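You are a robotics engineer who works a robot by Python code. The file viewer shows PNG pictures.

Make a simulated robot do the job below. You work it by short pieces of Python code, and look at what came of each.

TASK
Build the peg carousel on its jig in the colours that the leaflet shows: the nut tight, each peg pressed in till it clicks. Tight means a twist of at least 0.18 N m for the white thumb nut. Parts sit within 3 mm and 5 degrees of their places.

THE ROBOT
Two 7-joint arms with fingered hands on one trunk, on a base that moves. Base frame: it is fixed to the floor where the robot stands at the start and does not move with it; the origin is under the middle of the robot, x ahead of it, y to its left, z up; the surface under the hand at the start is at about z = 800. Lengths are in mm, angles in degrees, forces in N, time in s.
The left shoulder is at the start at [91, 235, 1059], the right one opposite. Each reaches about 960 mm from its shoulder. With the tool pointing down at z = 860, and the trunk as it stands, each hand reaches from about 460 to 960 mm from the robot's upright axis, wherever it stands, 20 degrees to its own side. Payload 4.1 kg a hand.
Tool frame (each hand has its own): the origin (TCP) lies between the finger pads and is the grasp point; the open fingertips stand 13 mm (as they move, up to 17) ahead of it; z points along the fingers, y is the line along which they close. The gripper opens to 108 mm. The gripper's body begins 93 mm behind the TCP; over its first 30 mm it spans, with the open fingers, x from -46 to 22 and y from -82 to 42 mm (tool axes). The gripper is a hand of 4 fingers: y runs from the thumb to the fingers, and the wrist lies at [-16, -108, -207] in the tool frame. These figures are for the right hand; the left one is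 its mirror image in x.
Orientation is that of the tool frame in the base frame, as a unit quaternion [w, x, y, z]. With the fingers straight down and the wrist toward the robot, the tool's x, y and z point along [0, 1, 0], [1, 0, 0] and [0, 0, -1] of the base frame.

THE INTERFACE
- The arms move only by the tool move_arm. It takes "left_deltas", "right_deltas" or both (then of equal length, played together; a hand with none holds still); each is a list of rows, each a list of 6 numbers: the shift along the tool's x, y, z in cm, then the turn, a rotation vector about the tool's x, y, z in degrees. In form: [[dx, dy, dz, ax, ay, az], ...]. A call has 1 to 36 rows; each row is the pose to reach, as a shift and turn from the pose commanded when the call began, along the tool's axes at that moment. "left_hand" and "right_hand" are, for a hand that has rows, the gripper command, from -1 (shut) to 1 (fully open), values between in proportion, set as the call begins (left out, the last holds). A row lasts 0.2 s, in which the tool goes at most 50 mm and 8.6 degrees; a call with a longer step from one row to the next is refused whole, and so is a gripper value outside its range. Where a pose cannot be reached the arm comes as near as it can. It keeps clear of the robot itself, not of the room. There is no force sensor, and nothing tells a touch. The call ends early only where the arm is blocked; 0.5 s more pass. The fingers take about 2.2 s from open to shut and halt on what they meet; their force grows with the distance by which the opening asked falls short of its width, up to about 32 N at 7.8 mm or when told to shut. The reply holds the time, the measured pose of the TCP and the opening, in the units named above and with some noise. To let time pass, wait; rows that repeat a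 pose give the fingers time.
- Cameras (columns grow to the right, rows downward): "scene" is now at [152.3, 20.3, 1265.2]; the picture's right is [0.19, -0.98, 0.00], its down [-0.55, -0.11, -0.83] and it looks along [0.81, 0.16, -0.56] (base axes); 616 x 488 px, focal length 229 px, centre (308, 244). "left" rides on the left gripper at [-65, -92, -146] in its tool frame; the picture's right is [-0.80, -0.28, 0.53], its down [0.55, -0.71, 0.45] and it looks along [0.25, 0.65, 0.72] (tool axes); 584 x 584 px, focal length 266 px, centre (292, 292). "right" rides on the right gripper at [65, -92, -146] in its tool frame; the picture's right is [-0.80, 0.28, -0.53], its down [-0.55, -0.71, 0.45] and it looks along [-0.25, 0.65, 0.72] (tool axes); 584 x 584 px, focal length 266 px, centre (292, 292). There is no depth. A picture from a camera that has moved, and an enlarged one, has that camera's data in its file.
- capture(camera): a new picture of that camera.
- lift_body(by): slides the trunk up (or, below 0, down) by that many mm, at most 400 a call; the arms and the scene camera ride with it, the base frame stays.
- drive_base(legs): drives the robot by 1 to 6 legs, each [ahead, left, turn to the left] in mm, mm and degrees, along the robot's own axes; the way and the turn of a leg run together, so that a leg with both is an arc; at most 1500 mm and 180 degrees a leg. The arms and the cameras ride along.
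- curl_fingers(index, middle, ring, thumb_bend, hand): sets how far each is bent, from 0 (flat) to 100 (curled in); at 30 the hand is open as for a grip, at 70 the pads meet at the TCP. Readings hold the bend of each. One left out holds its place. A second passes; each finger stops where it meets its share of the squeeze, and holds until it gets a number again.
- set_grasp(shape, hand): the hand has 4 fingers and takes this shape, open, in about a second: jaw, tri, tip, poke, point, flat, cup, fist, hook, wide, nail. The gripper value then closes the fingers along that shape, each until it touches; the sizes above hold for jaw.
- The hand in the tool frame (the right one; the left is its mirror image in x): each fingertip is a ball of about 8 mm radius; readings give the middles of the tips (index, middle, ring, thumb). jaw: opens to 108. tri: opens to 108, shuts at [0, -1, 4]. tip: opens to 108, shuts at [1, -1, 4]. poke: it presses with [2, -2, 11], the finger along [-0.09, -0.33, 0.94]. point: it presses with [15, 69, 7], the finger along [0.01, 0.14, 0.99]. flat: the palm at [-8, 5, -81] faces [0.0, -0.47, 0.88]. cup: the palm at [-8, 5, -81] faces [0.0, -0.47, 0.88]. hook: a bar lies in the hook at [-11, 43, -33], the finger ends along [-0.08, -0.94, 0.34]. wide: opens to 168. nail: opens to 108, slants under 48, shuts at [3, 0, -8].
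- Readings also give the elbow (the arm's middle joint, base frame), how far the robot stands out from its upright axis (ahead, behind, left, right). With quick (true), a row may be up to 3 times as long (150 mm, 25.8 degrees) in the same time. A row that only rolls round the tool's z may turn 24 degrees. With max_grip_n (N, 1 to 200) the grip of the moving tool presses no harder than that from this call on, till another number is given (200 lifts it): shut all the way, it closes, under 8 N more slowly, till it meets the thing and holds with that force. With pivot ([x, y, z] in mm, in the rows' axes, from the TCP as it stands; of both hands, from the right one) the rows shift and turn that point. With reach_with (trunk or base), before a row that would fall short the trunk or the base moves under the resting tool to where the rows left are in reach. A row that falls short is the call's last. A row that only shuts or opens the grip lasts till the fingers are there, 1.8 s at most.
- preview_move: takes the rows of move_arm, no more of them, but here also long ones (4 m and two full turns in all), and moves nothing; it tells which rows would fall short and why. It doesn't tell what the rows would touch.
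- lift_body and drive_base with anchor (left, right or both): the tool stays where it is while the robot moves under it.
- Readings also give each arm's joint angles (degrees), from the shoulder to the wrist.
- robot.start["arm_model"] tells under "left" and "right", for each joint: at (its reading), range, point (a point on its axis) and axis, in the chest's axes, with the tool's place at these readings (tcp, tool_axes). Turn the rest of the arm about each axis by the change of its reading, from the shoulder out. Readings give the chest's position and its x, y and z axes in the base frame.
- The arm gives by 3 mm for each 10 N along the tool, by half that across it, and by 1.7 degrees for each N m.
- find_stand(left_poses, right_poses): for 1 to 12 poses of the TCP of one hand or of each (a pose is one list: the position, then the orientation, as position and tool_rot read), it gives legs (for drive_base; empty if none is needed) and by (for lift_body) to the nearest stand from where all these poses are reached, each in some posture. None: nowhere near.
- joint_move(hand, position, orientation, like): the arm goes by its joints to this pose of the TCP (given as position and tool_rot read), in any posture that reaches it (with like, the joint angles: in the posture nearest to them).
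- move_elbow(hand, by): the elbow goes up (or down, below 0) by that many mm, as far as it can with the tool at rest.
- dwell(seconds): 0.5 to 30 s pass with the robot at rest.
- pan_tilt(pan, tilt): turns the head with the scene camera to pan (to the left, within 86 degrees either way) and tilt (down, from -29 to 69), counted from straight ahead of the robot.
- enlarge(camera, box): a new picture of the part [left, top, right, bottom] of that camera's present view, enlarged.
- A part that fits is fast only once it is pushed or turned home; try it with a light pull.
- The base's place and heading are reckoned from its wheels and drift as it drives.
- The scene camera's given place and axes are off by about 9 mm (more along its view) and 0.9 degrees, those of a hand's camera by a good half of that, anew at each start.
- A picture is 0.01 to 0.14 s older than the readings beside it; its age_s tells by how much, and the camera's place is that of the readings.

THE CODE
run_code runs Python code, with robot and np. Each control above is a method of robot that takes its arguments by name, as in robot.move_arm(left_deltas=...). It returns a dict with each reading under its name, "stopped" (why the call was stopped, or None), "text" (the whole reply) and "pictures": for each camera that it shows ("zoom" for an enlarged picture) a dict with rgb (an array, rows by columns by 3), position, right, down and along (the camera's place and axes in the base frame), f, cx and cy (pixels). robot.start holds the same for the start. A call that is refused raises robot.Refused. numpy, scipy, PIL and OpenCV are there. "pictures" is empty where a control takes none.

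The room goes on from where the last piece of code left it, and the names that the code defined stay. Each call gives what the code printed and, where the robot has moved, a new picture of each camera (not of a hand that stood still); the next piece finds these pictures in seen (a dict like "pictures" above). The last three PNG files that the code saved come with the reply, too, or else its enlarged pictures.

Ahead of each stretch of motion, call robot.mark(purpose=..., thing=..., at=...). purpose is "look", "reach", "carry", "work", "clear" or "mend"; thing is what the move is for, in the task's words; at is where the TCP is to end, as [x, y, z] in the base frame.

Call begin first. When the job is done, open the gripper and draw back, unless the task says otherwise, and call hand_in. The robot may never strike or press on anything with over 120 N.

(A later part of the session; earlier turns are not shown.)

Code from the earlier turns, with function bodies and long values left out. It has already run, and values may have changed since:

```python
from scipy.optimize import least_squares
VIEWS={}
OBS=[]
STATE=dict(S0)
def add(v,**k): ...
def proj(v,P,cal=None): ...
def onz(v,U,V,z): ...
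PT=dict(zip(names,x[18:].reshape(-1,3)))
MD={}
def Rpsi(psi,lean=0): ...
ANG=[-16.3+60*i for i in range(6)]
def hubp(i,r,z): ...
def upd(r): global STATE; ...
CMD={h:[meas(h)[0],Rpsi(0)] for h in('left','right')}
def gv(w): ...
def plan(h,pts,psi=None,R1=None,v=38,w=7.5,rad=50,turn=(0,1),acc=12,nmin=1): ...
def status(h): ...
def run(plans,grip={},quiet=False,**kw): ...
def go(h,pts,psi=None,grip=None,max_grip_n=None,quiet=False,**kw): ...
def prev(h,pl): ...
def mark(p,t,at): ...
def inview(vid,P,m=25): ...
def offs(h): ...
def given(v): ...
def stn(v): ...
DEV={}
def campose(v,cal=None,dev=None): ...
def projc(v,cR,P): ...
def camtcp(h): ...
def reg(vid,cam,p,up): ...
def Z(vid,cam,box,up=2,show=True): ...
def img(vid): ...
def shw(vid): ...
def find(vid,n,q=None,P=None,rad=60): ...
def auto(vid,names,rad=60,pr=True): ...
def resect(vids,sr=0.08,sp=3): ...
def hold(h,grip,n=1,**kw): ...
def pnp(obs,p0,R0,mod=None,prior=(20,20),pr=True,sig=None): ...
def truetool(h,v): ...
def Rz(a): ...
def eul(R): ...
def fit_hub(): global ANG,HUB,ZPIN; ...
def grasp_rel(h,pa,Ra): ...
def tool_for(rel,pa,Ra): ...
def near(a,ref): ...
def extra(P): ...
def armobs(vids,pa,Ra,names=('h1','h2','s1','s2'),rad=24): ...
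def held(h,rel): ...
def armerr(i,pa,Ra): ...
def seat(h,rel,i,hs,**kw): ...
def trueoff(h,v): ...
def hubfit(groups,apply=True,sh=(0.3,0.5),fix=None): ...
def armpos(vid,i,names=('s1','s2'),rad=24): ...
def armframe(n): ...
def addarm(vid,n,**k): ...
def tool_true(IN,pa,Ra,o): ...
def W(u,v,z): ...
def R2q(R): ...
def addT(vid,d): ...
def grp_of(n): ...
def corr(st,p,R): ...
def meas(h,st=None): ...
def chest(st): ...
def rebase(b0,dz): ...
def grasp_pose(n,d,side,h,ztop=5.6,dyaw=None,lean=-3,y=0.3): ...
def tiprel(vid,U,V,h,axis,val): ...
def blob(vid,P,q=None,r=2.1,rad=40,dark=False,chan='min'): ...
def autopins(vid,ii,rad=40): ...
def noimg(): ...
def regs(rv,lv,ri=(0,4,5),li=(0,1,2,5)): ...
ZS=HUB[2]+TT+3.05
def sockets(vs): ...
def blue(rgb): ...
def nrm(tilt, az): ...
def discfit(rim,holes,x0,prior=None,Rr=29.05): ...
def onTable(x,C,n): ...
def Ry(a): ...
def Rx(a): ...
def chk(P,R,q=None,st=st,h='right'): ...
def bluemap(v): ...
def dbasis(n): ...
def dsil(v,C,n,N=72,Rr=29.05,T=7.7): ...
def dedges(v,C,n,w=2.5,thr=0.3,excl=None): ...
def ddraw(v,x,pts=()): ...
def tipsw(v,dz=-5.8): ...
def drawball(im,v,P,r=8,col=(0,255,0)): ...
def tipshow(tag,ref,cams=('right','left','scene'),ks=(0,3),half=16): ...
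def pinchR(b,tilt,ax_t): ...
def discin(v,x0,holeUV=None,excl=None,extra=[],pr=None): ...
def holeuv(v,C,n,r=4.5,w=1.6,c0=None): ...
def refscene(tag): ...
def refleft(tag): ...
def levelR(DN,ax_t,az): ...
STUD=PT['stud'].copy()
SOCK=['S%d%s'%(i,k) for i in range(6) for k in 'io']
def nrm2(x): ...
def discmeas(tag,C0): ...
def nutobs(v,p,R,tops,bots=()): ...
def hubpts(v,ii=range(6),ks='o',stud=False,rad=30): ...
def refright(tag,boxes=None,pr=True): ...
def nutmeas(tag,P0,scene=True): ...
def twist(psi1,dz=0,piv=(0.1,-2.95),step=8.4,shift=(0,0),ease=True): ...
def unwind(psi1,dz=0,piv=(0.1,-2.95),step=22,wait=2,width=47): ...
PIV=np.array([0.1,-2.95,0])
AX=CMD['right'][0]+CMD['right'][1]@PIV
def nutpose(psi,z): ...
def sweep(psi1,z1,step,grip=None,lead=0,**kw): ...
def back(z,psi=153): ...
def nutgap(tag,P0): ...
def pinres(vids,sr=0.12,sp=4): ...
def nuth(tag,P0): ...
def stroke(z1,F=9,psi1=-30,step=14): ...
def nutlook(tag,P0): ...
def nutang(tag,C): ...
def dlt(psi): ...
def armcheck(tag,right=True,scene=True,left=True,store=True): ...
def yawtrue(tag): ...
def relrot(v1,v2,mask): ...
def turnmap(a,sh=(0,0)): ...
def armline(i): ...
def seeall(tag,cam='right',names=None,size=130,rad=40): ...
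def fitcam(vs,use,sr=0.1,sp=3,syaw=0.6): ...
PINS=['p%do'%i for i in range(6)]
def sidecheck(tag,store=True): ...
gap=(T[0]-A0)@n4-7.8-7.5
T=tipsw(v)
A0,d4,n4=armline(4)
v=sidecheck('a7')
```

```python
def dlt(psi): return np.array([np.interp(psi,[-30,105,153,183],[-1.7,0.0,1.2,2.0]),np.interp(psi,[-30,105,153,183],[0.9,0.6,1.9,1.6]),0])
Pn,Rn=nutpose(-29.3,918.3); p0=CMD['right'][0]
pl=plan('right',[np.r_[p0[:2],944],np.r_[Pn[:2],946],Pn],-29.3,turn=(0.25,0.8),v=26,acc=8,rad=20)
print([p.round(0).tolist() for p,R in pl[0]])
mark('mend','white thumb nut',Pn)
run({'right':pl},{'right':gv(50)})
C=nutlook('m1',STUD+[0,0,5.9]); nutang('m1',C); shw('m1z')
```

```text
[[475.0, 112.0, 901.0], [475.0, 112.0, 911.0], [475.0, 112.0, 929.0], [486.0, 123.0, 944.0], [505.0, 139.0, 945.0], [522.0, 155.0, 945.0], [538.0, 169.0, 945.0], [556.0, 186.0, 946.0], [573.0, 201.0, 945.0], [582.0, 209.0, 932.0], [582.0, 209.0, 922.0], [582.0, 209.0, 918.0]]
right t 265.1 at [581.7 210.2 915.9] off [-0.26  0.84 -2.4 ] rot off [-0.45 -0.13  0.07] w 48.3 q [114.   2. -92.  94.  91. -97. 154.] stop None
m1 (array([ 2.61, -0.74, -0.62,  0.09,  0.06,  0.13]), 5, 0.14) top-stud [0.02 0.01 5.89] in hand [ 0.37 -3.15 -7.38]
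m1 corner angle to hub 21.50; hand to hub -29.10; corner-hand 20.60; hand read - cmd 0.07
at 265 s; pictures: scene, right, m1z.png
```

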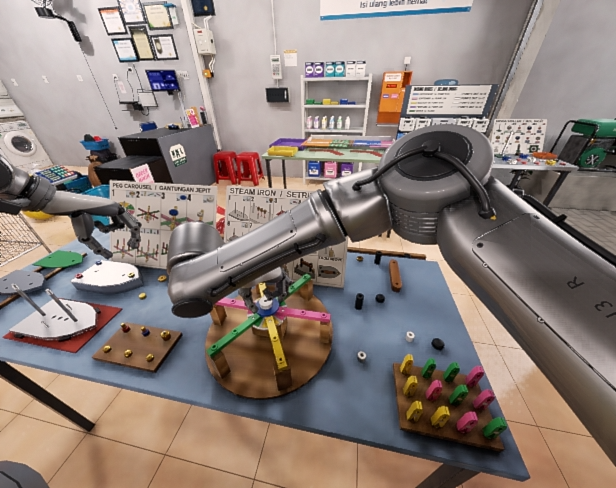

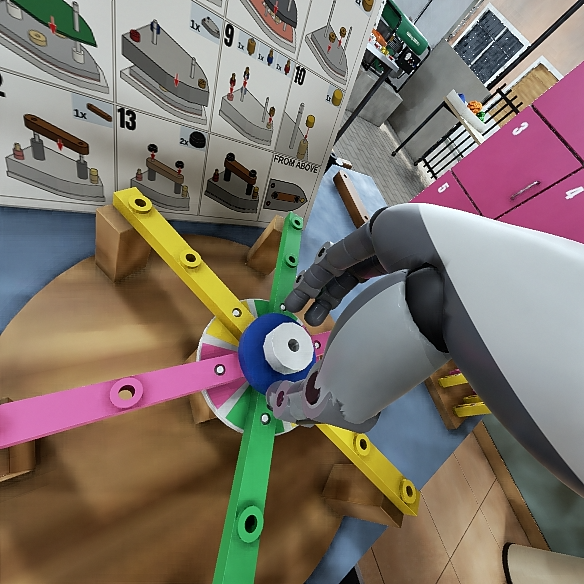

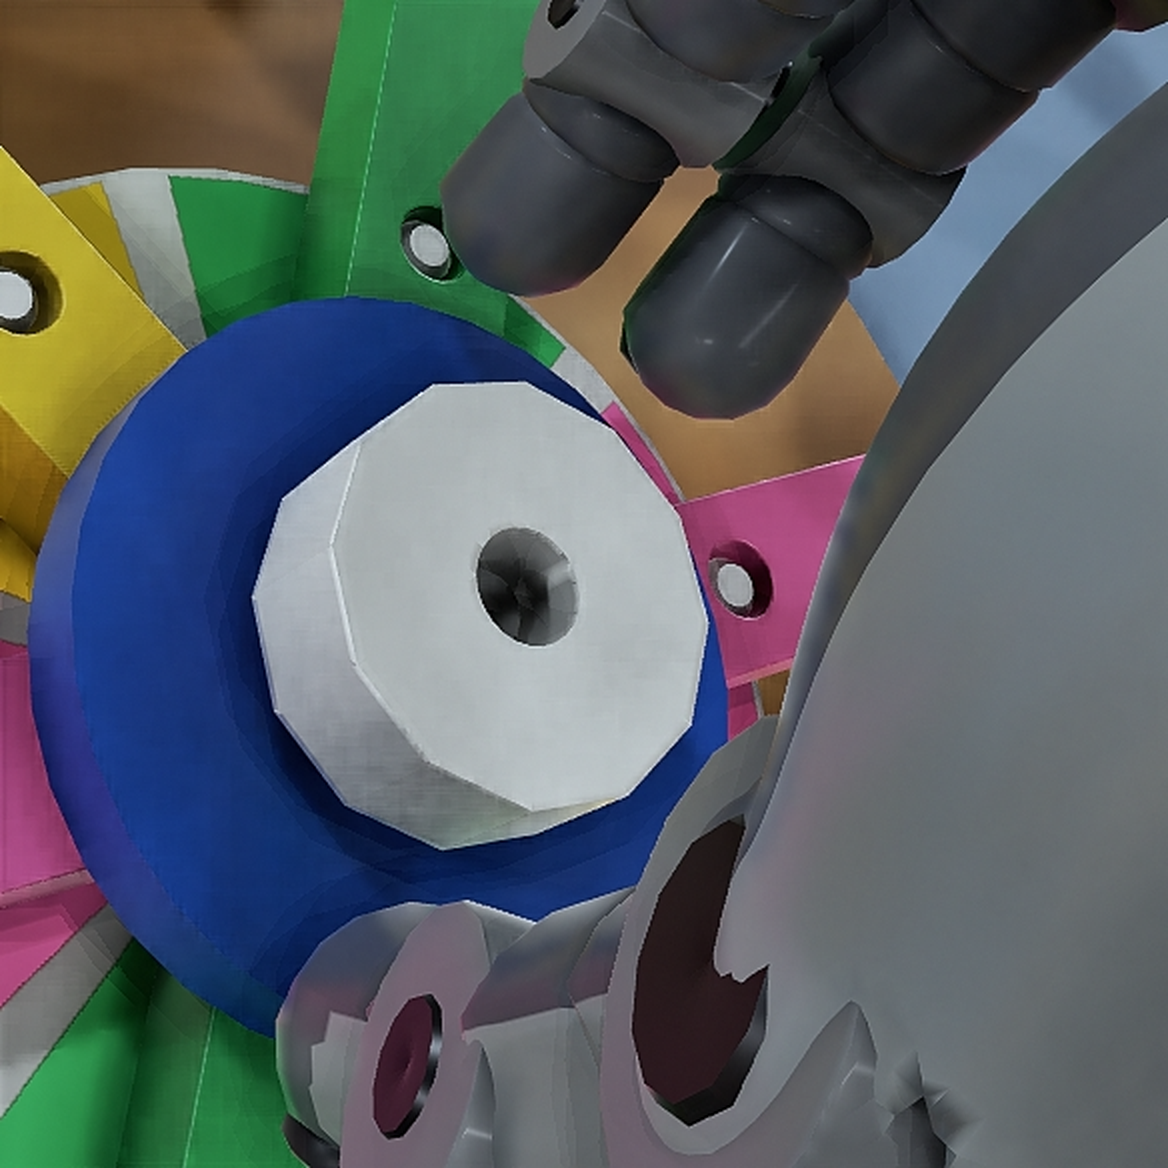

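```python
mark('mend','white thumb nut',CMD['right'][0])
sweep(153,918.4,9,grip=-1,lead=1,max_grip_n=18)
C=nutlook('m2',STUD+[0,0,6.45]); nutang('m2',C); armcheck('a8',store=True); shw('m2z')
```

```text
right t 271.0 at [579.7 215.7 916.4] off [-0.04  2.38 -2.  ] rot off [ 0.06 -0.1  -0.07] w 20.9 q [ 95.  14. -74.  80. 126. -69. -61.] stop None
m2 (array([-4.11, -2.63, -0.72,  0.02,  0.06, -2.06]), 5, 0.24) top-stud [-0.   -0.    6.45] in hand [ 1.53 -3.95 -7.22]
m2 corner angle to hub 8.00; hand to hub 150.87; corner-hand 7.13; hand read - cmd -0.07
right (array([-4.26, -2.45, -0.65, -0.03,  0.02, -2.07]), 4, 0.08)
left (array([11.02,  7.04, -1.51,  0.05, -0.01, -2.07]), 4, 0.32)
scene (array([-8.08, 11.21, -0.79,  0.02,  0.01, -2.07]), 4, 0.11)
0 [('i', [('R3', [-0.2, -0.9]), ('L1', [-0.1, -1.1]), ('S1', [-0.1, -1.0])]), ('o', [('S1', [-0.2, -1.8])])]
1 [('i', [('R3', [-0.5, -1.2]), ('R4', [-0.5, -1.2]), ('R5', [-0.5, -1.2]), ('L1', [-0.5, -1.2]), ('S1', [-0.6, -1.3])]), ('o', [('R4', [-0.6, -2.1]), ('L1', [-0.7, -1.8])])]
2 [('i', [('L1', [0.3, -0.1]), ('S1', [0.2, -0.1])]), ('o', [('L1', [0.4, -0.5]), ('S1', [0.0, -0.4])])]
3 [('i', [('R1', [0.4, -1.1]), ('R5', [0.4, -1.1]), ('S1', [0.4, -1.1])]), ('o', [('R1', [0.2, -2.2]), ('S1', [0.4, -2.3])])]
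4 [('i', [('R0', [0.0, 1.1]), ('R1', [0.0, 1.1]), ('R5', [-0.0, 1.1]), ('S1', [-0.1, 1.2])]), ('o', [('R0', [-0.1, 2.2]), ('S1', [-0.1, 2.1])])]
5 [('i', [('R0', [0.4, 0.0]), ('R2', [0.4, 0.1]), ('S1', [0.4, 0.1])]), ('o', [('S1', [0.4, 0.0])])]
at 271 s; pictures: scene, right, none.png, m2z.png
```

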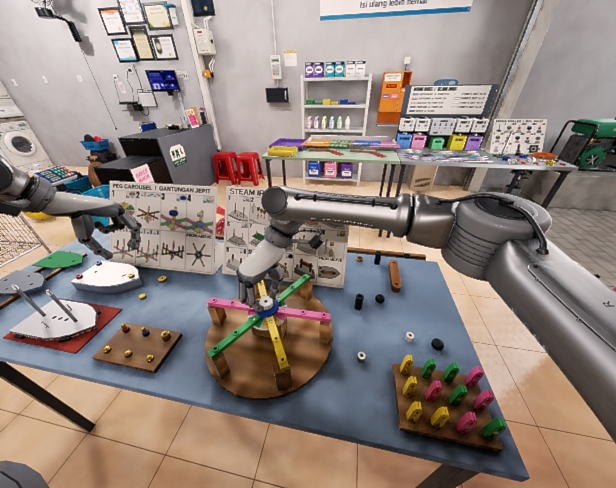

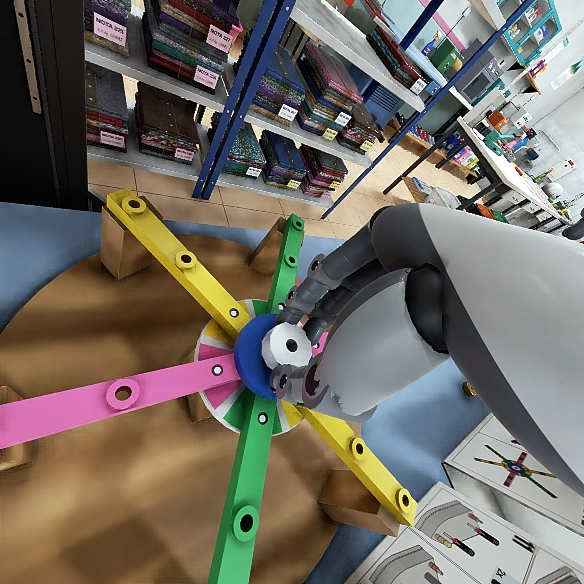

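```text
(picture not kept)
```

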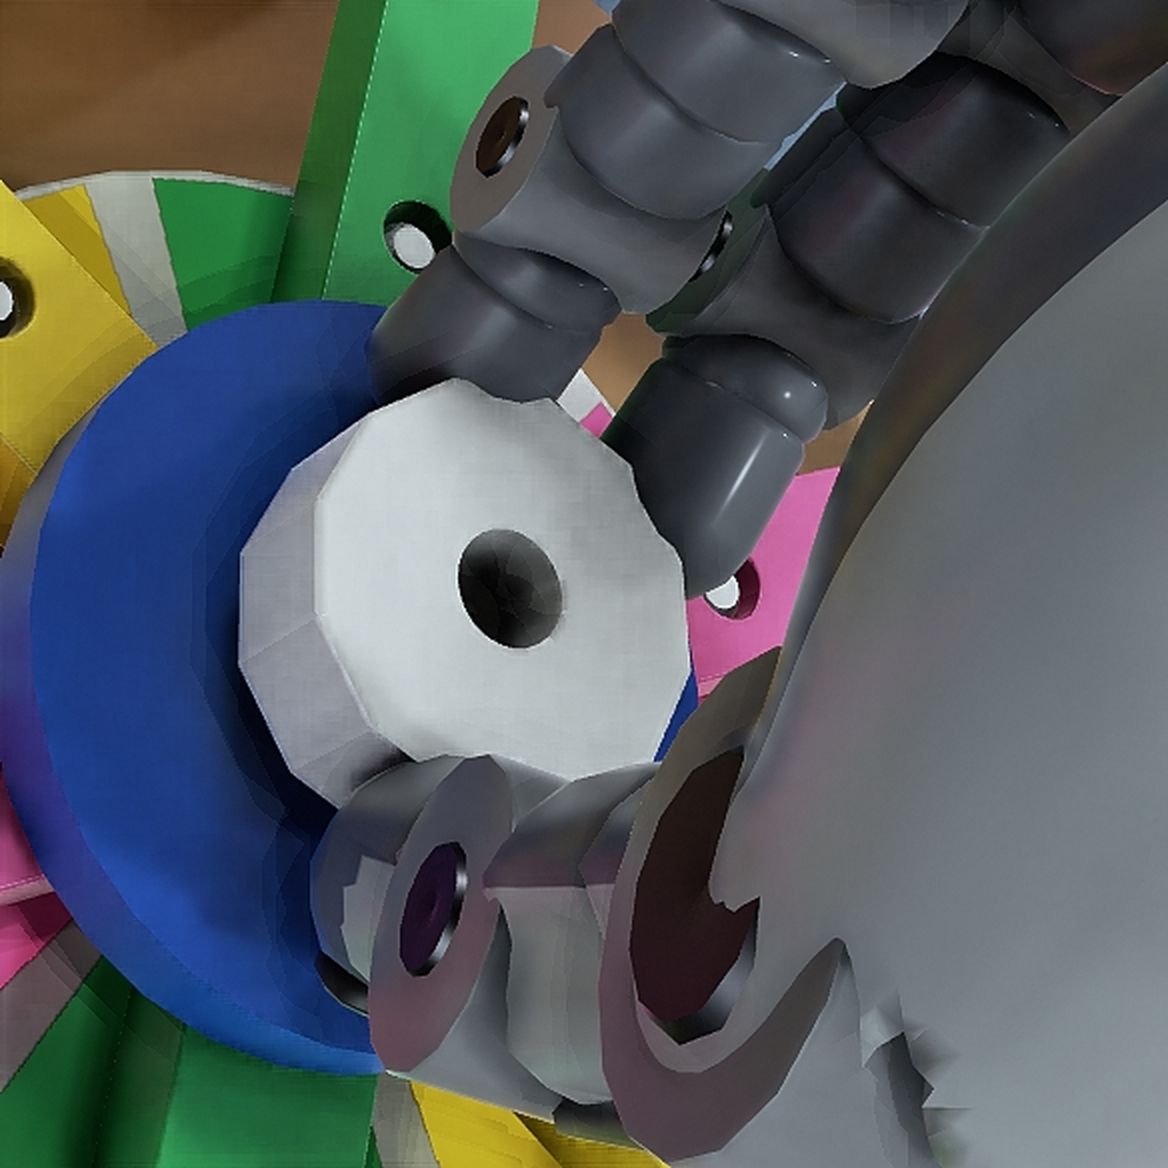

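```python
turnmap(2.07)
mark('mend','yellow arm',hubp(4,112,895))
hold('right',gv(60),1,max_grip_n=200); print(STATE['right_fingertips'])
def beside(i,psi,k,tip,gap=4,along=22,OFF=np.array([0.3,0.8,-2.5])):
    A0,d,n=armline(i); B=A0+d*along+n*(7.8+8+gap); B[2]=895.6; return B-Rpsi(psi)@tip-OFF
thumb=np.array([-3.4,-38,2.8-5.8])
Pa=beside(4,135,3,thumb); p0=CMD['right'][0]
pl=plan('right',[p0+[0,0,26],np.r_[Pa[:2],p0[2]+24],Pa],135,turn=(0.15,0.8),v=26,acc=8,rad=22)
run({'right':pl}); print(STATE['right_fingertips'])
def sidecheck(tag,use=None):
    vs,out=seeall(tag,rad=55); fitcam(vs,use or PINS,syaw=2,sr=0.08)
    for n in SOCK:
        if n in out:
            i=int(n[1]); P=onz(*out[n],ZS); print(n,(Rz(-ANG[i])@(P-hubp(i,90 if n[2]=='i' else 140,ZS)))[:2].round(1),end='; '); PT[n]=P
    print(); noimg(); return vs[0]
v=sidecheck('b1'); T=tipsw(v); A0,d4,n4=armline(4); print('thumb along/side/z',(T[3]-A0)@d4,(T[3]-A0)@n4-7.8,T[3][2])
```

```text
right t 272.9 at [580.1 215.3 917.2] off [ 0.36  1.98 -1.2 ] rot off [-0.04 -0.16 -0.23] w 59.9 q [ 95.  14. -74.  80. 126. -69. -61.] stop None
[[8.8, 36.3, 4.2], [-10.7, 36.4, 4.4], [-27.6, -7.4, -60.0], [-4.4, -39.1, 3.0]] [48.0, 48.0, 95.0, 48.0]
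[[8.8, 36.3, 4.2], [-10.7, 36.4, 4.4], [-27.6, -7.4, -60.0], [-4.4, -39.1, 3.0]]
right t 275.2 at [488.6 141.9 893.8] off [ 0.64  0.21 -1.3 ] rot off [-0.26  0.02 -0.18] w 59.8 q [102.  28. -90. 118. 110. -35. -22.] stop None
[[8.8, 36.3, 4.2], [-10.7, 36.4, 4.4], [-27.6, -7.4, -60.0], [-4.1, -38.3, 3.8]]
dev [-0.56  0.44 -1.93 -0.02 -0.03  0.06] n 3 rms 0.19
S1i [-0.6 -1.3]; S1o [-0.9 -2.2]; S2i [ 0.4 -0.2]; S4o [-0.1  2.1]; S5i [0.3 0.1]; 
thumb along/side/z 21.710639780522833 12.275680621870134 893.9504557545831
at 275 s; pictures: scene, right, none.png
```

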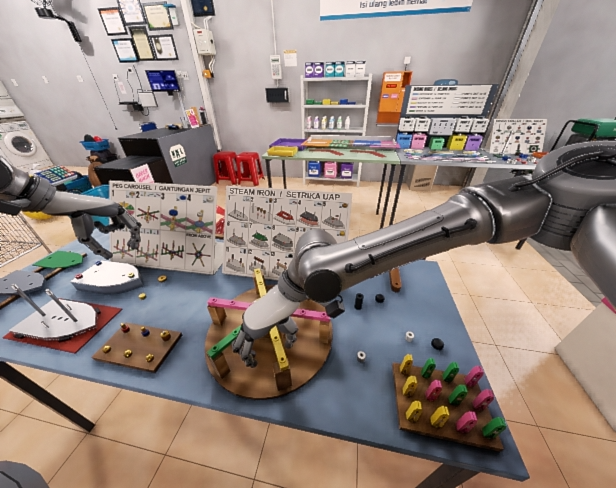

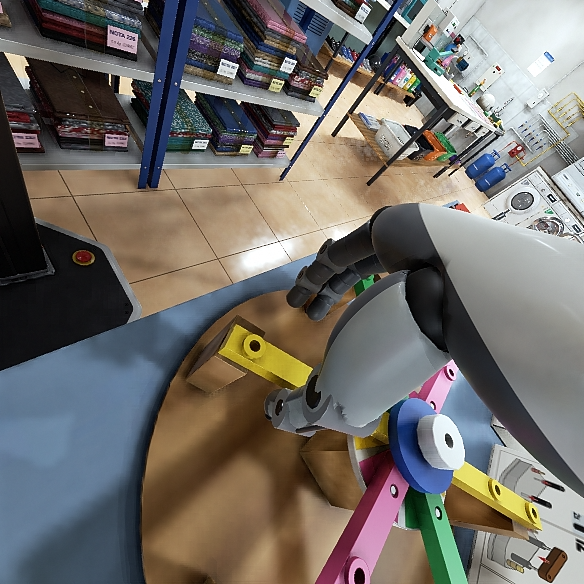

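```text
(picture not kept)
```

```python
go('right',[CMD['right'][0]-n4*7.2],135,v=2.5,acc=2.5)
v=sidecheck('b2'); T=tipsw(v); print((T[3]-A0)@n4-7.8)
```

```text
right t 276.2 at [483.5 148.  893.5] off [ 0.71  1.3  -1.6 ] rot off [-0.21 -0.09 -0.18] w 59.8 q [102.  27. -90. 118. 110. -34. -21.] stop None
dev [-0.3  -0.05 -0.41 -0.    0.    0.01] n 3 rms 0.04
S1i [-0.4 -1.2]; S1o [-0.7 -2.1]; S2i [ 0.5 -0.3]; S4o [-0.1 -1.8]; 
4.872186060591399
at 276 s; pictures: scene, right, none.png
```

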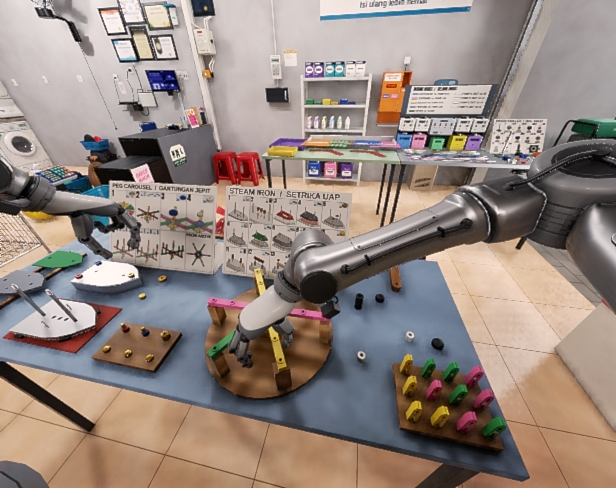

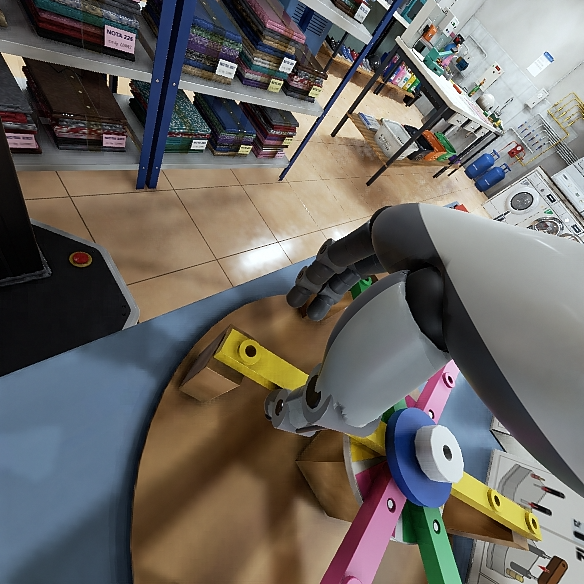

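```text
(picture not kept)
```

```python
Pa=beside(5,150,3,np.array([-4.1,-38.3,-2.6]),gap=3.5,along=24,OFF=np.array([0.3,0.6,-2.2])); p0=CMD['right'][0]
mark('mend','pink arm',Pa)
pl=plan('right',[p0+n4*4+[0,0,3],p0+n4*4+[0,0,26],np.r_[Pa[:2],p0[2]+26],Pa],150,turn=(0.2,0.8),v=24,acc=8,rad=14)
print([p.round(0).tolist() for p,R in pl[0]])
run({'right':pl}); print(STATE['right_fingertips'])
v=sidecheck('b3'); T=tipsw(v); A0,d5,n5=armline(5); print('thumb along/side/z',(T[3]-A0)@d5,(T[3]-A0)@n5-7.8,T[3][2])
```

```text
[[485.0, 145.0, 898.0], [486.0, 144.0, 908.0], [495.0, 142.0, 921.0], [517.0, 137.0, 921.0], [539.0, 133.0, 921.0], [561.0, 128.0, 921.0], [583.0, 123.0, 921.0], [594.0, 121.0, 909.0], [594.0, 121.0, 899.0], [594.0, 121.0, 895.0]]
right t 278.7 at [595.4 120.9 892. ] off [ 1.35 -0.1  -3.2 ] rot off [-0.21  0.14 -0.16] w 59.8 q [ 92.  28. -78.  98. 125. -62. -59.] stop None
[[8.8, 36.3, 4.2], [-10.7, 36.4, 4.4], [-27.6, -7.4, -60.0], [-4.1, -38.3, 3.8]]
dev [-0.37  0.18  0.44  0.    0.    0.34] n 1 rms 0.0
S0i [ 0.4 -0.1]; S0o [ 0.7 -0.7]; S1i [ 0.4 -0.5]; S1o [ 0.5 -1.2]; S4i [ 0.3 -0.8]; S4o [ 0.7 -1.3]; S5i [0.7 0.8]; S5o [1.1 1.1]; 
thumb along/side/z 24.42284545223451 10.602216675725213 894.4159023411545
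at 279 s; pictures: scene, right, none.png
```

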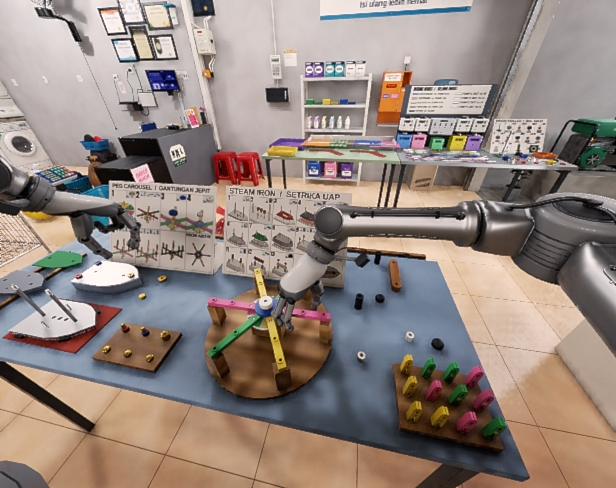

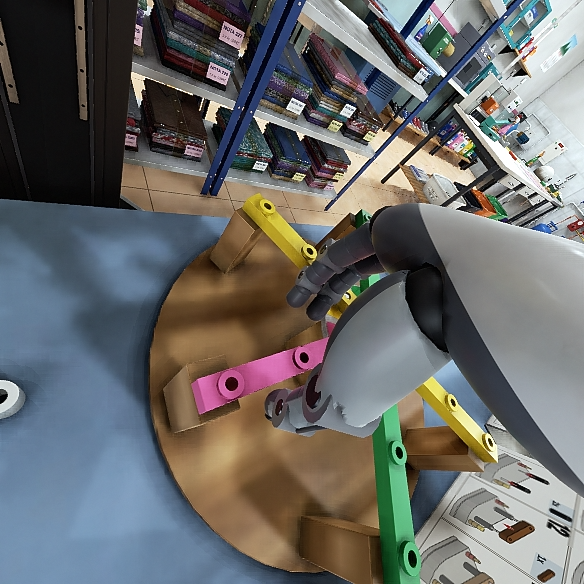

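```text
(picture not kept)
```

```python
go('right',[CMD['right'][0]-n5*4.3],150,v=2.5,acc=2.5)
armcheck('b4',right=False)
```

```text
right t 279.6 at [591.3 120.4 893.5] off [ 1.4   0.51 -1.7 ] rot off [-0.16  0.04 -0.16] w 59.8 q [ 92.  29. -78.  99. 125. -62. -58.] stop None
left (array([ 1.1 ,  0.19, -1.34,  0.04, -0.  ,  0.03]), 5, 0.32)
scene (array([2.2 , 2.31, 0.55, 0.01, 0.01, 0.02]), 4, 0.26)
0 [('i', [('L1', [-0.1, -1.0])]), ('o', [('L1', [-0.2, -1.8])])]
1 [('i', [('L1', [-0.5, -1.2]), ('S1', [-0.5, -1.3])]), ('o', [('L1', [-0.6, -1.8]), ('S1', [-0.7, -2.2])])]
2 [('i', [('L1', [0.3, -0.1]), ('S1', [0.2, -0.1])]), ('o', [('L1', [0.4, -0.5]), ('S1', [0.1, -0.4])])]
3 [('i', [('S1', [0.4, -1.2])]), ('o', [('S1', [0.4, -2.2])])]
4 [('i', [('S1', [-0.2, -1.1])])]
5 [('i', [('S1', [0.4, -0.5])]), ('o', [('S1', [0.4, -1.2])])]
at 280 s; pictures: scene, right, none.png
```

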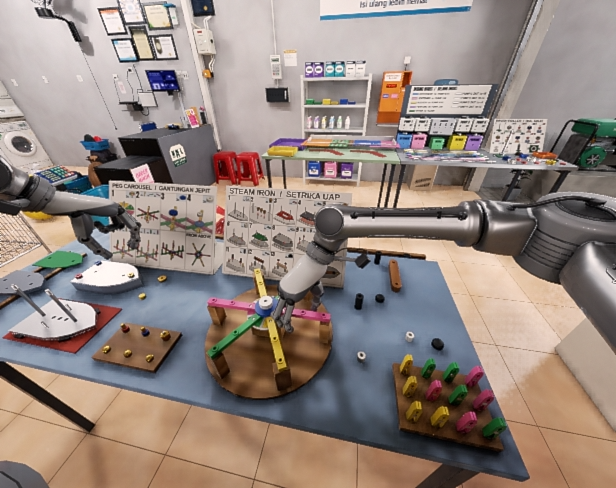

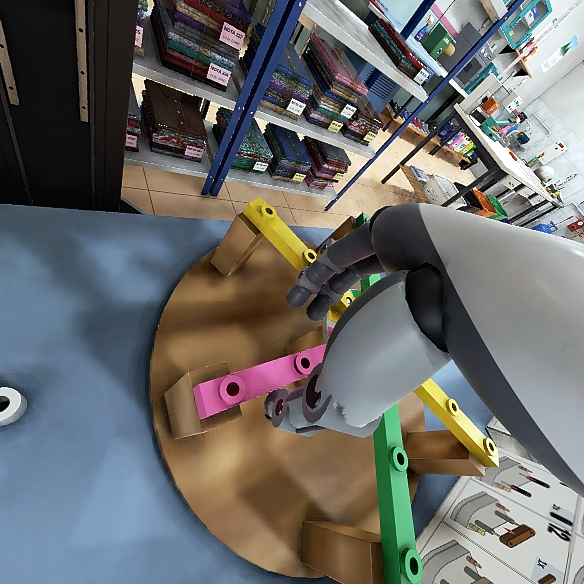

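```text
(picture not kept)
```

```python
def dlt(psi): return np.array([np.interp(psi,[-30,105,153,183],[-1.7,0.2,1.5,2.0]),np.interp(psi,[-30,105,153,183],[0.9,0.6,1.7,1.6]),0])
Pn,Rn=nutpose(151,918.7); p0=CMD['right'][0]
pl=plan('right',[p0+n5*4+[0,0,3],p0+n5*4+[0,0,52],np.r_[Pn[:2],947],Pn],151,v=24,acc=8,rad=16)
print([p.round(0).tolist() for p,R in pl[0]])
mark('reach','white thumb nut',Pn)
run({'right':pl},{'right':gv(52)})
C=nutlook('m3',STUD+[0,0,6.45]); nutang('m3',C); shw('m3z')
```

```text
[[592.0, 121.0, 898.0], [594.0, 121.0, 909.0], [594.0, 121.0, 928.0], [592.0, 132.0, 947.0], [589.0, 155.0, 947.0], [585.0, 178.0, 947.0], [582.0, 201.0, 947.0], [580.0, 213.0, 934.0], [580.0, 213.0, 923.0], [580.0, 213.0, 919.0]]
right t 282.1 at [581.7 212.8 915.1] off [ 1.66 -0.36 -3.6 ] rot off [-0.06  0.1  -0.07] w 51.5 q [ 96.  15. -75.  81. 127. -67. -60.] stop None
m3 (array([-2.44,  0.88, -0.43,  0.13, -0.07, -0.05]), 5, 0.19) top-stud [0.01 0.01 6.44] in hand [ 0.94 -3.12 -8.16]
m3 corner angle to hub 10.00; hand to hub 150.88; corner-hand 9.12; hand read - cmd -0.07
at 282 s; pictures: scene, right, m3z.png
```

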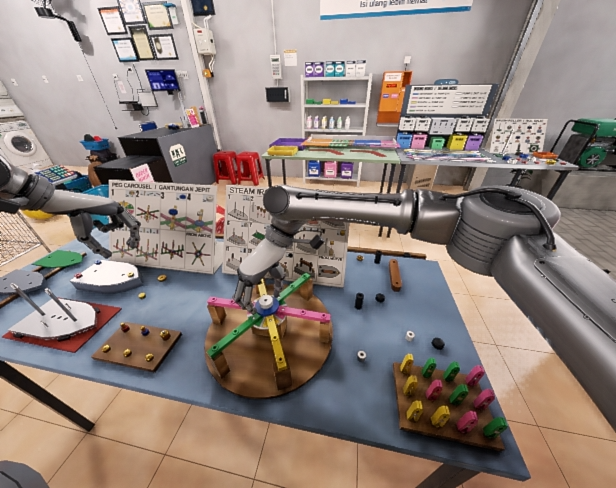

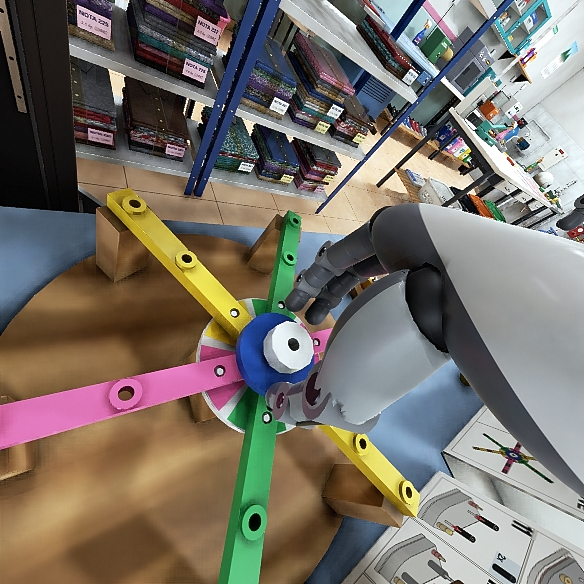

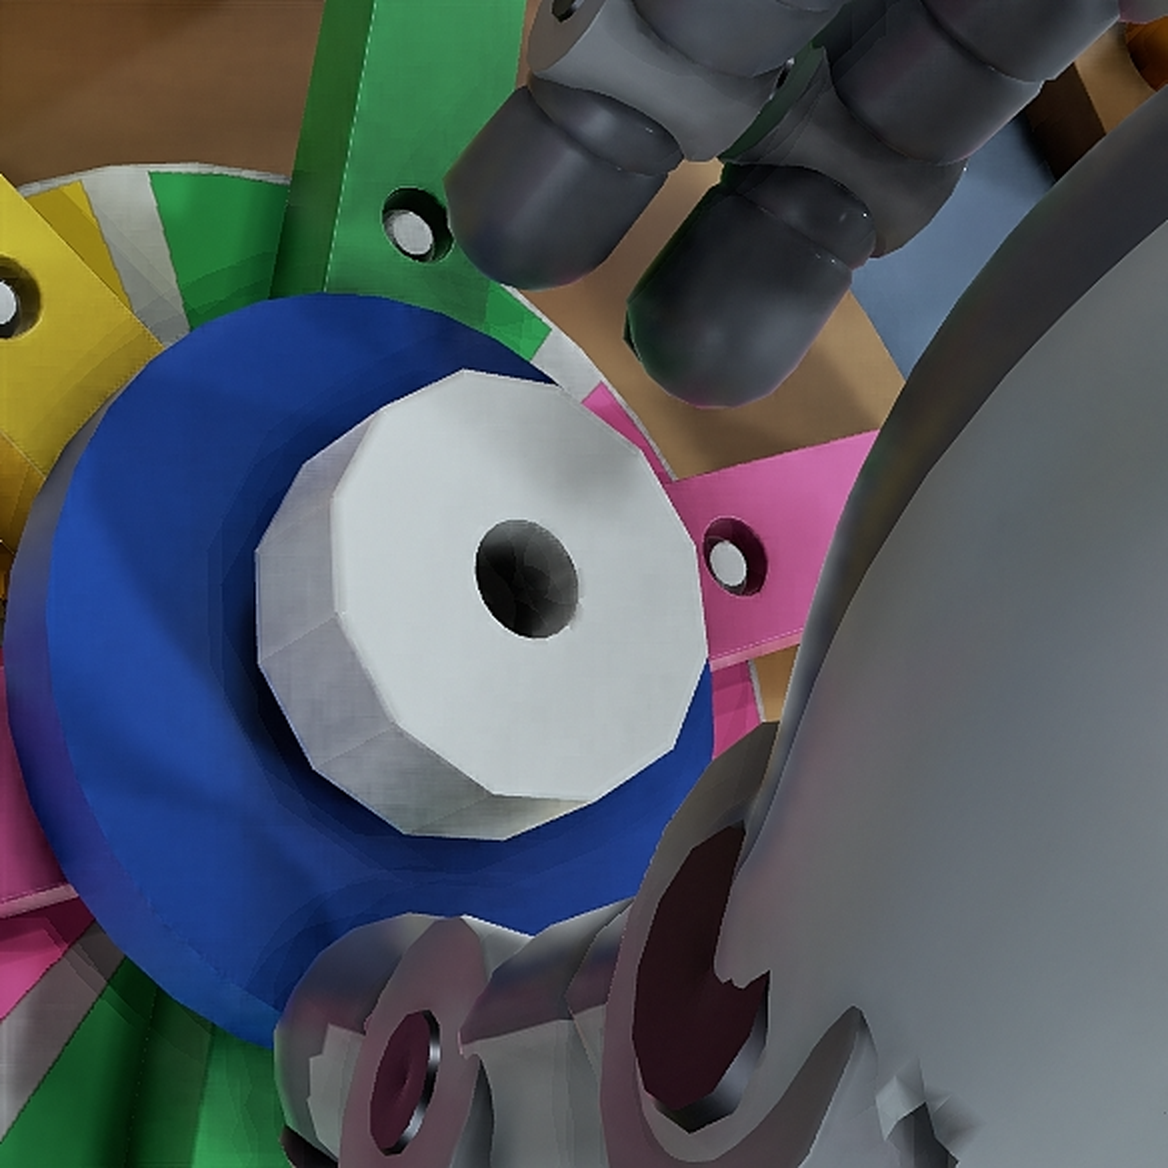

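```python
mark('work','white thumb nut',CMD['right'][0])
go('right',[CMD['right'][0]+CMD['right'][1]@[0.4,0,-1.2]],151,grip=-1,max_grip_n=18,nmin=5)
p0,R0=CMD['right']; CMD['right']=[p0+[0,0,-1.8],R0]; pl=twist(96,-0.2,step=6); CMD['right']=[p0,R0]
run({'right':([(p0+[0,0,-1.8],R0)]+pl[0],96)})
C=nutlook('m4',STUD+[0,0,6.27]); nutang('m4',C); armcheck('b5')
```

```text
right t 284.6 at [580.3 214.4 916.7] off [ 0.45  1.59 -3.2 ] rot off [ 0.04  0.16 -0.07] w 20.3 q [ 96.  15. -75.  82. 127. -66. -60.] stop None
right t 288.9 at [583.3 216.4 915.8] off [ 1.13  2.16 -2.1 ] rot off [-0.23  0.1  -0.04] w 19.5 q [ 132.   15. -124.  108.   97.    3.   34.] stop None
m4 (array([ 1.68, -3.78, -1.89,  0.67,  0.06,  1.05]), 5, 0.31) top-stud [-0.03  0.02  6.25] in hand [ 1.68 -3.37 -7.81]
m4 corner angle to hub 15.75; hand to hub 97.01; corner-hand 8.74; hand read - cmd -0.04
right (array([ 1.49, -3.18, -1.52,  0.44,  0.01,  1.05]), 4, 0.23)
left (array([-3.98, -8.99,  1.47,  0.81,  0.04,  1.17]), 5, 0.72)
scene (array([ 2.32, -4.73,  0.25,  0.05,  0.01,  0.59]), 4, 1.02)
0 [('i', [('R3', [0.1, 0.1]), ('R4', [0.1, 0.1]), ('R5', [0.1, 0.1]), ('S1', [0.7, -0.4])]), ('o', [('R3', [0.3, 0.3]), ('R4', [0.3, 0.3])])]
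1 [('i', [('L1', [-0.5, -1.0])]), ('o', [('L1', [-0.5, -1.2])])]
2 [('i', [('R1', [0.4, -0.4]), ('R5', [0.4, -0.4]), ('L1', [-0.7, -0.4]), ('S1', [-0.2, -0.6])]), ('o', [('R1', [1.0, -0.9]), ('L1', [-0.9, -0.9]), ('S1', [-0.3, -1.4])])]
3 [('i', [('R0', [0.2, 0.4]), ('R1', [0.2, 0.4]), ('S1', [0.4, -0.1])]), ('o', [('R0', [0.2, 0.8]), ('S1', [0.6, 0.1])])]
4 [('i', [('R0', [-0.1, 0.7]), ('R2', [-0.1, 0.7]), ('S1', [-0.4, 0.2])])]
5 [('i', [('R3', [0.5, -0.5]), ('L1', [0.8, -0.3]), ('S1', [0.6, -0.3])]), ('o', [('S1', [0.8, -0.9])])]
at 289 s; pictures: scene, right, none.png
```

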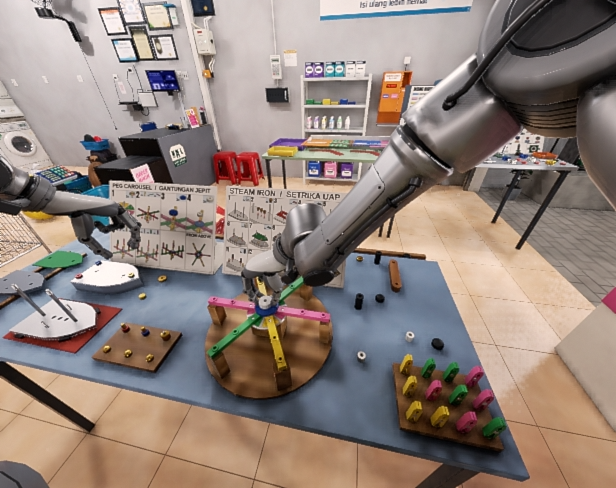

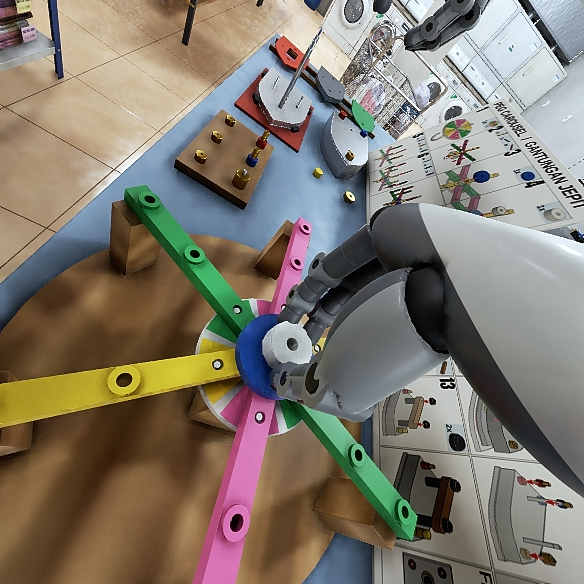

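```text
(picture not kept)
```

```python
pl=twist(0,0.3,step=8,shift=(-2.2,-2.6)); prev('right',pl); print(STATE['right_elbow'])
pl=twist(-30,0.3,step=8,shift=(-2.8,-2.6)); prev('right',pl)
print(CMD['right'][0]+CMD['right'][1]@PIV, AX+dlt(-30))
```

```text
13 rows; right hand would fall short: row 2, 3, 4, 5, 6, 7, 8, 9, 10, 11, 12, 13 (row 2: the arm would meet the robot's body; short by 1.0 mm and 10.0 degrees; another posture of the arm reaches the last pose; with reach_with the robot looks for a place from which the rows are in reach)
right fingertips at the last pose, as now bent (base frame): [[599.0, 218.0, 912.0], [597.0, 199.0, 912.0], [578.0, 182.0, 987.0], [561.0, 208.0, 913.0]]
[544.2, -130.6, 1364.1]
17 rows; right hand would fall short: row 2, 3, 4, 5, 6, 7, 8, 9, 10, 11, 12, 13, 14, 15, 16, 17 (row 2: the arm would meet the robot's body; short by 1.0 mm and 10.0 degrees; another posture of the arm reaches the last pose; with reach_with the robot looks for a place from which the rows are in reach)
right fingertips at the last pose, as now bent (base frame): [[601.0, 208.0, 912.0], [589.0, 192.0, 912.0], [564.0, 186.0, 987.0], [563.0, 218.0, 913.0]]
[582.38 211.29 917.9 ] [579.43 210.89 921.36]
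at 289 s; pictures: scene
```

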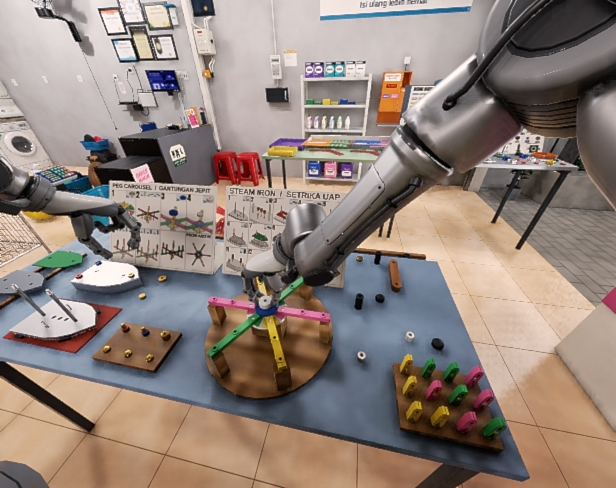

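```python
mark('work','white thumb nut',CMD['right'][0])
r=upd(robot.move_elbow(hand='right',by=-230)); print(r['text'][:200]); status('right'); print(STATE['right_elbow'])
C=nutlook('m5',STUD+[0,0,6.25]); nutang('m5',C)
pl=twist(-20,0.3,step=8,shift=(-2.8,-0.8)); prev('right',pl)
```

```text
clock: 289.7
left_position: [490.6, 525.6, 1041.1]
left_tool_rot: [0.001, 0.767, 0.641, 0.0]
left_gripper_width: 33.1
left_shape: tri
left_bend: [58.0, 58.0, 95.0, 58.0]
left_fingertips: [[-9.3, 24.1,
right t 289.7 at [583.3 216.4 915.9] off [ 1.13  2.16 -2.  ] rot off [-0.23  0.1  -0.04] w 19.5 q [ 132.   15. -124.  108.   97.    3.   34.] stop None
[542.4, -130.5, 1365.1]
m5 (array([ 1.73, -3.92, -1.99,  0.72,  0.09,  1.03]), 4, 0.15) top-stud [-0.03  0.02  6.27] in hand [ 1.68 -3.34 -7.77]
m5 corner angle to hub 16.00; hand to hub 96.99; corner-hand 9.01; hand read - cmd -0.04
16 rows; right hand would fall short: row 2, 3, 4, 5, 6, 7, 8, 9, 10, 11, 12, 13, 14, 15, 16 (row 2: the arm would meet the robot's body; short by 0.0 mm and 10.0 degrees; another posture of the arm reaches the last pose; with reach_with the robot looks for a place from which the rows are in reach)
right fingertips at the last pose, as now bent (base frame): [[601.0, 213.0, 912.0], [592.0, 196.0, 912.0], [568.0, 186.0, 987.0], [561.0, 217.0, 913.0]]
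at 290 s; pictures: scene, 785_zoom.png, 786_zoom.png, 787_zoom.png
```

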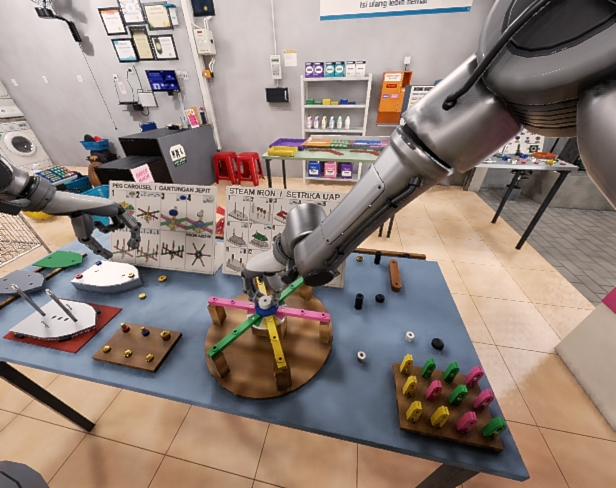

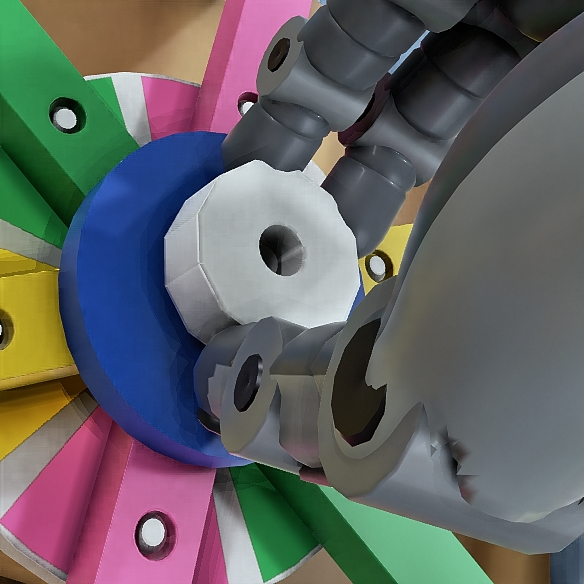

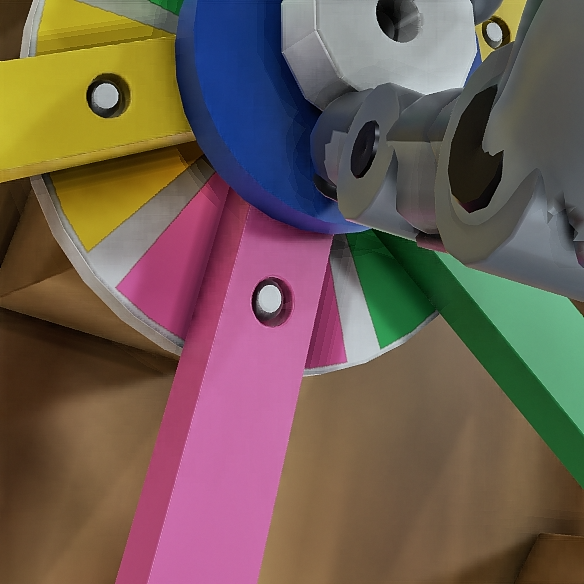

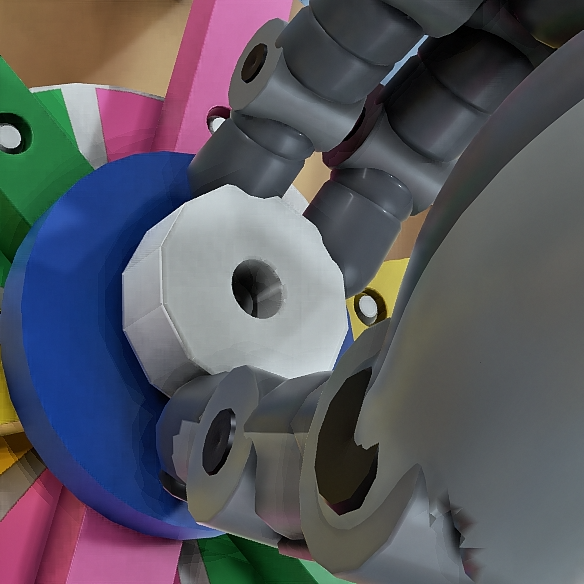

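```python
print(r['text'][-700:]); print(r.keys())
prev('right',twist(150,0.3,step=8))
p0,R0=CMD['right']
prev('right',plan('right',[p0+[0,0,40]],96))
print(MD['right'].keys() if hasattr(MD['right'],'keys') else None)
```

```text
3, 216.4, 915.9]
right_tool_rot: [-0.001, -0.052, 0.999, -0.002]
right_gripper_width: 19.5
right_shape: tri
right_bend: [64.0, 65.0, 100.0, 59.0]
right_fingertips: [[8.7, 16.3, 4.4], [-9.2, 14.1, 4.0], [-28.9, -5.0, -70.9], [-0.6, -22.6, 3.1]]
right_joint angles: [131.5, 15.0, -124.5, 108.0, 97.1, 3.2, 33.6]
right_elbow: [542.4, -130.5, 1365.1]
right hand out of reach, approached as far as the arm can: row 1
trunk travel left (down, up): [-620.0, 320.0]
robot x, y, heading: [139.9, -102.0, 13.4]
stands out: [558.0, 289.0, 678.0, 307.0]
chest position: [146.6, -100.6, 1113.5]
chest axes: [[0.9728, 0.2317, -0.003], [-0.2317, 0.9728, -0.0025], [0.0024, 0.0031, 1.0]]
head pan, tilt: [11.2, 33.9]
dict_keys(['stopped', 'text', 'clock', 'left_position', 'left_tool_rot', 'left_gripper_width', 'left_shape', 'left_bend', 'left_fingertips', 'left_joint angles', 'left_elbow', 'right_position', 'right_tool_rot', 'right_gripper_width', 'right_shape', 'right_bend', 'right_fingertips', 'right_joint angles', 'right_elbow', 'right hand out of reach, approached as far as the arm can', 'trunk travel left (down, up)', 'robot x, y, heading', 'stands out', 'chest position', 'chest axes', 'head pan, tilt', 'pictures'])
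8 rows; every row is in reach
right fingertips at the last pose, as now bent (base frame): [[562.0, 214.0, 912.0], [573.0, 229.0, 912.0], [598.0, 236.0, 987.0], [600.0, 204.0, 913.0]]
4 rows; every row is in reach
right fingertips at the last pose, as now bent (base frame): [[572.0, 230.0, 952.0], [591.0, 230.0, 952.0], [611.0, 213.0, 1027.0], [586.0, 193.0, 953.0]]
dict_keys(['q0', 'rng', 'pt', 'ax', 'tcp', 'R0'])
at 290 s; pictures: scene
```

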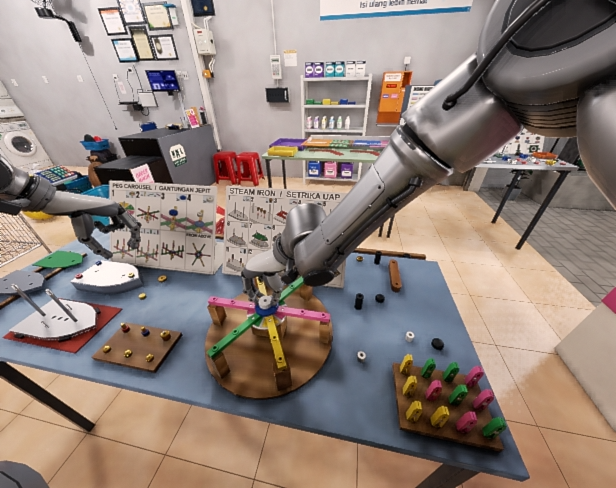

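```python
def dlt(psi): return np.array([np.interp(psi,[-30,60,105,153],[-1.7,-0.4,0.3,1.3]),np.interp(psi,[-30,60,105,153],[0.9,0.6,0.4,1.3]),0])
back(919.0,146)
print(STATE['right_elbow'])
C=nutlook('m6',STUD+[0,0,6.25]); nutang('m6',C); noimg()
prev('right',twist(10,0,step=10))
```

```text
right t 292.2 at [581.  212.8 916.7] off [ 1.11 -0.09 -2.3 ] rot off [-0.15  0.05  0.05] w 45.4 q [ 96.  17. -76.  84. 125. -62. -54.] stop None
[645.6, -177.1, 1172.4]
m6 (array([-0.39, -0.43, -1.2 ,  0.14, -0.11,  0.95]), 5, 0.16) top-stud [0.01 0.   6.29] in hand [-1.15 -2.41 -7.14]
m6 corner angle to hub 15.25; hand to hub 147.01; corner-hand 18.24; hand read - cmd 0.05
15 rows; every row is in reach
right fingertips at the last pose, as now bent (base frame): [[613.0, 227.0, 912.0], [617.0, 208.0, 913.0], [582.0, 185.0, 977.0], [555.0, 204.0, 914.0]]
at 292 s; pictures: scene, right, none.png
```

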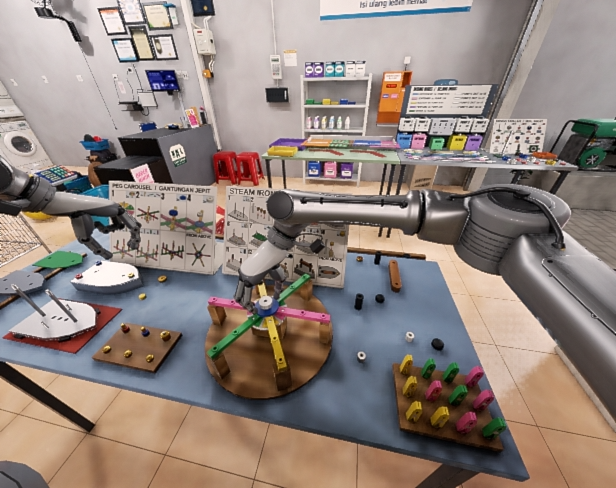

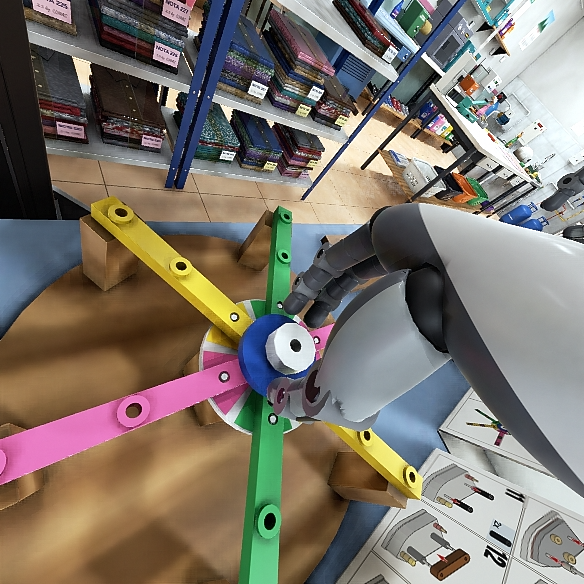

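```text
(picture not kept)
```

```python
def dlt(psi): return np.array([np.interp(psi,[-30,30,60,105,146],[-1.7,-0.5,0.0,0.8,1.8]),np.interp(psi,[-30,30,60,105,146],[0.9,0.8,0.6,0.8,1.9]),0])
mark('work','white thumb nut',CMD['right'][0])
go('right',[nutpose(146,918.9)[0]],146,grip=-1,max_grip_n=18,nmin=3)
sweep(22,917.7,13)
C=nutlook('m7',STUD+[0,0,5.93]); nutang('m7',C); yawtrue('m7'); shw('m7z'); print(STATE['right_elbow'])
```

```text
right t 293.9 at [580.8 214.  917. ] off [ 0.26  0.38 -1.9 ] rot off [-0.26 -0.01 -0.21] w 22.0 q [ 96.  16. -76.  84. 125. -62. -54.] stop None
right t 297.0 at [584.1 210.9 916.2] off [ 0.86 -0.92 -1.5 ] rot off [0.   0.   0.59] w 18.9 q [114.  14. -99. 113.  64. -71. 122.] stop None
m7 (array([ 0.58, -3.34, -0.41,  0.19, -0.05,  2.34]), 4, 0.17) top-stud [0.01 0.07 5.9 ] in hand [ 0.93 -3.89 -6.62]
m7 corner angle to hub 23.75; hand to hub 24.92; corner-hand 28.83; hand read - cmd 0.59
[605.2, -140.1, 1272.7]
at 297 s; pictures: scene, right, m7z.png
```

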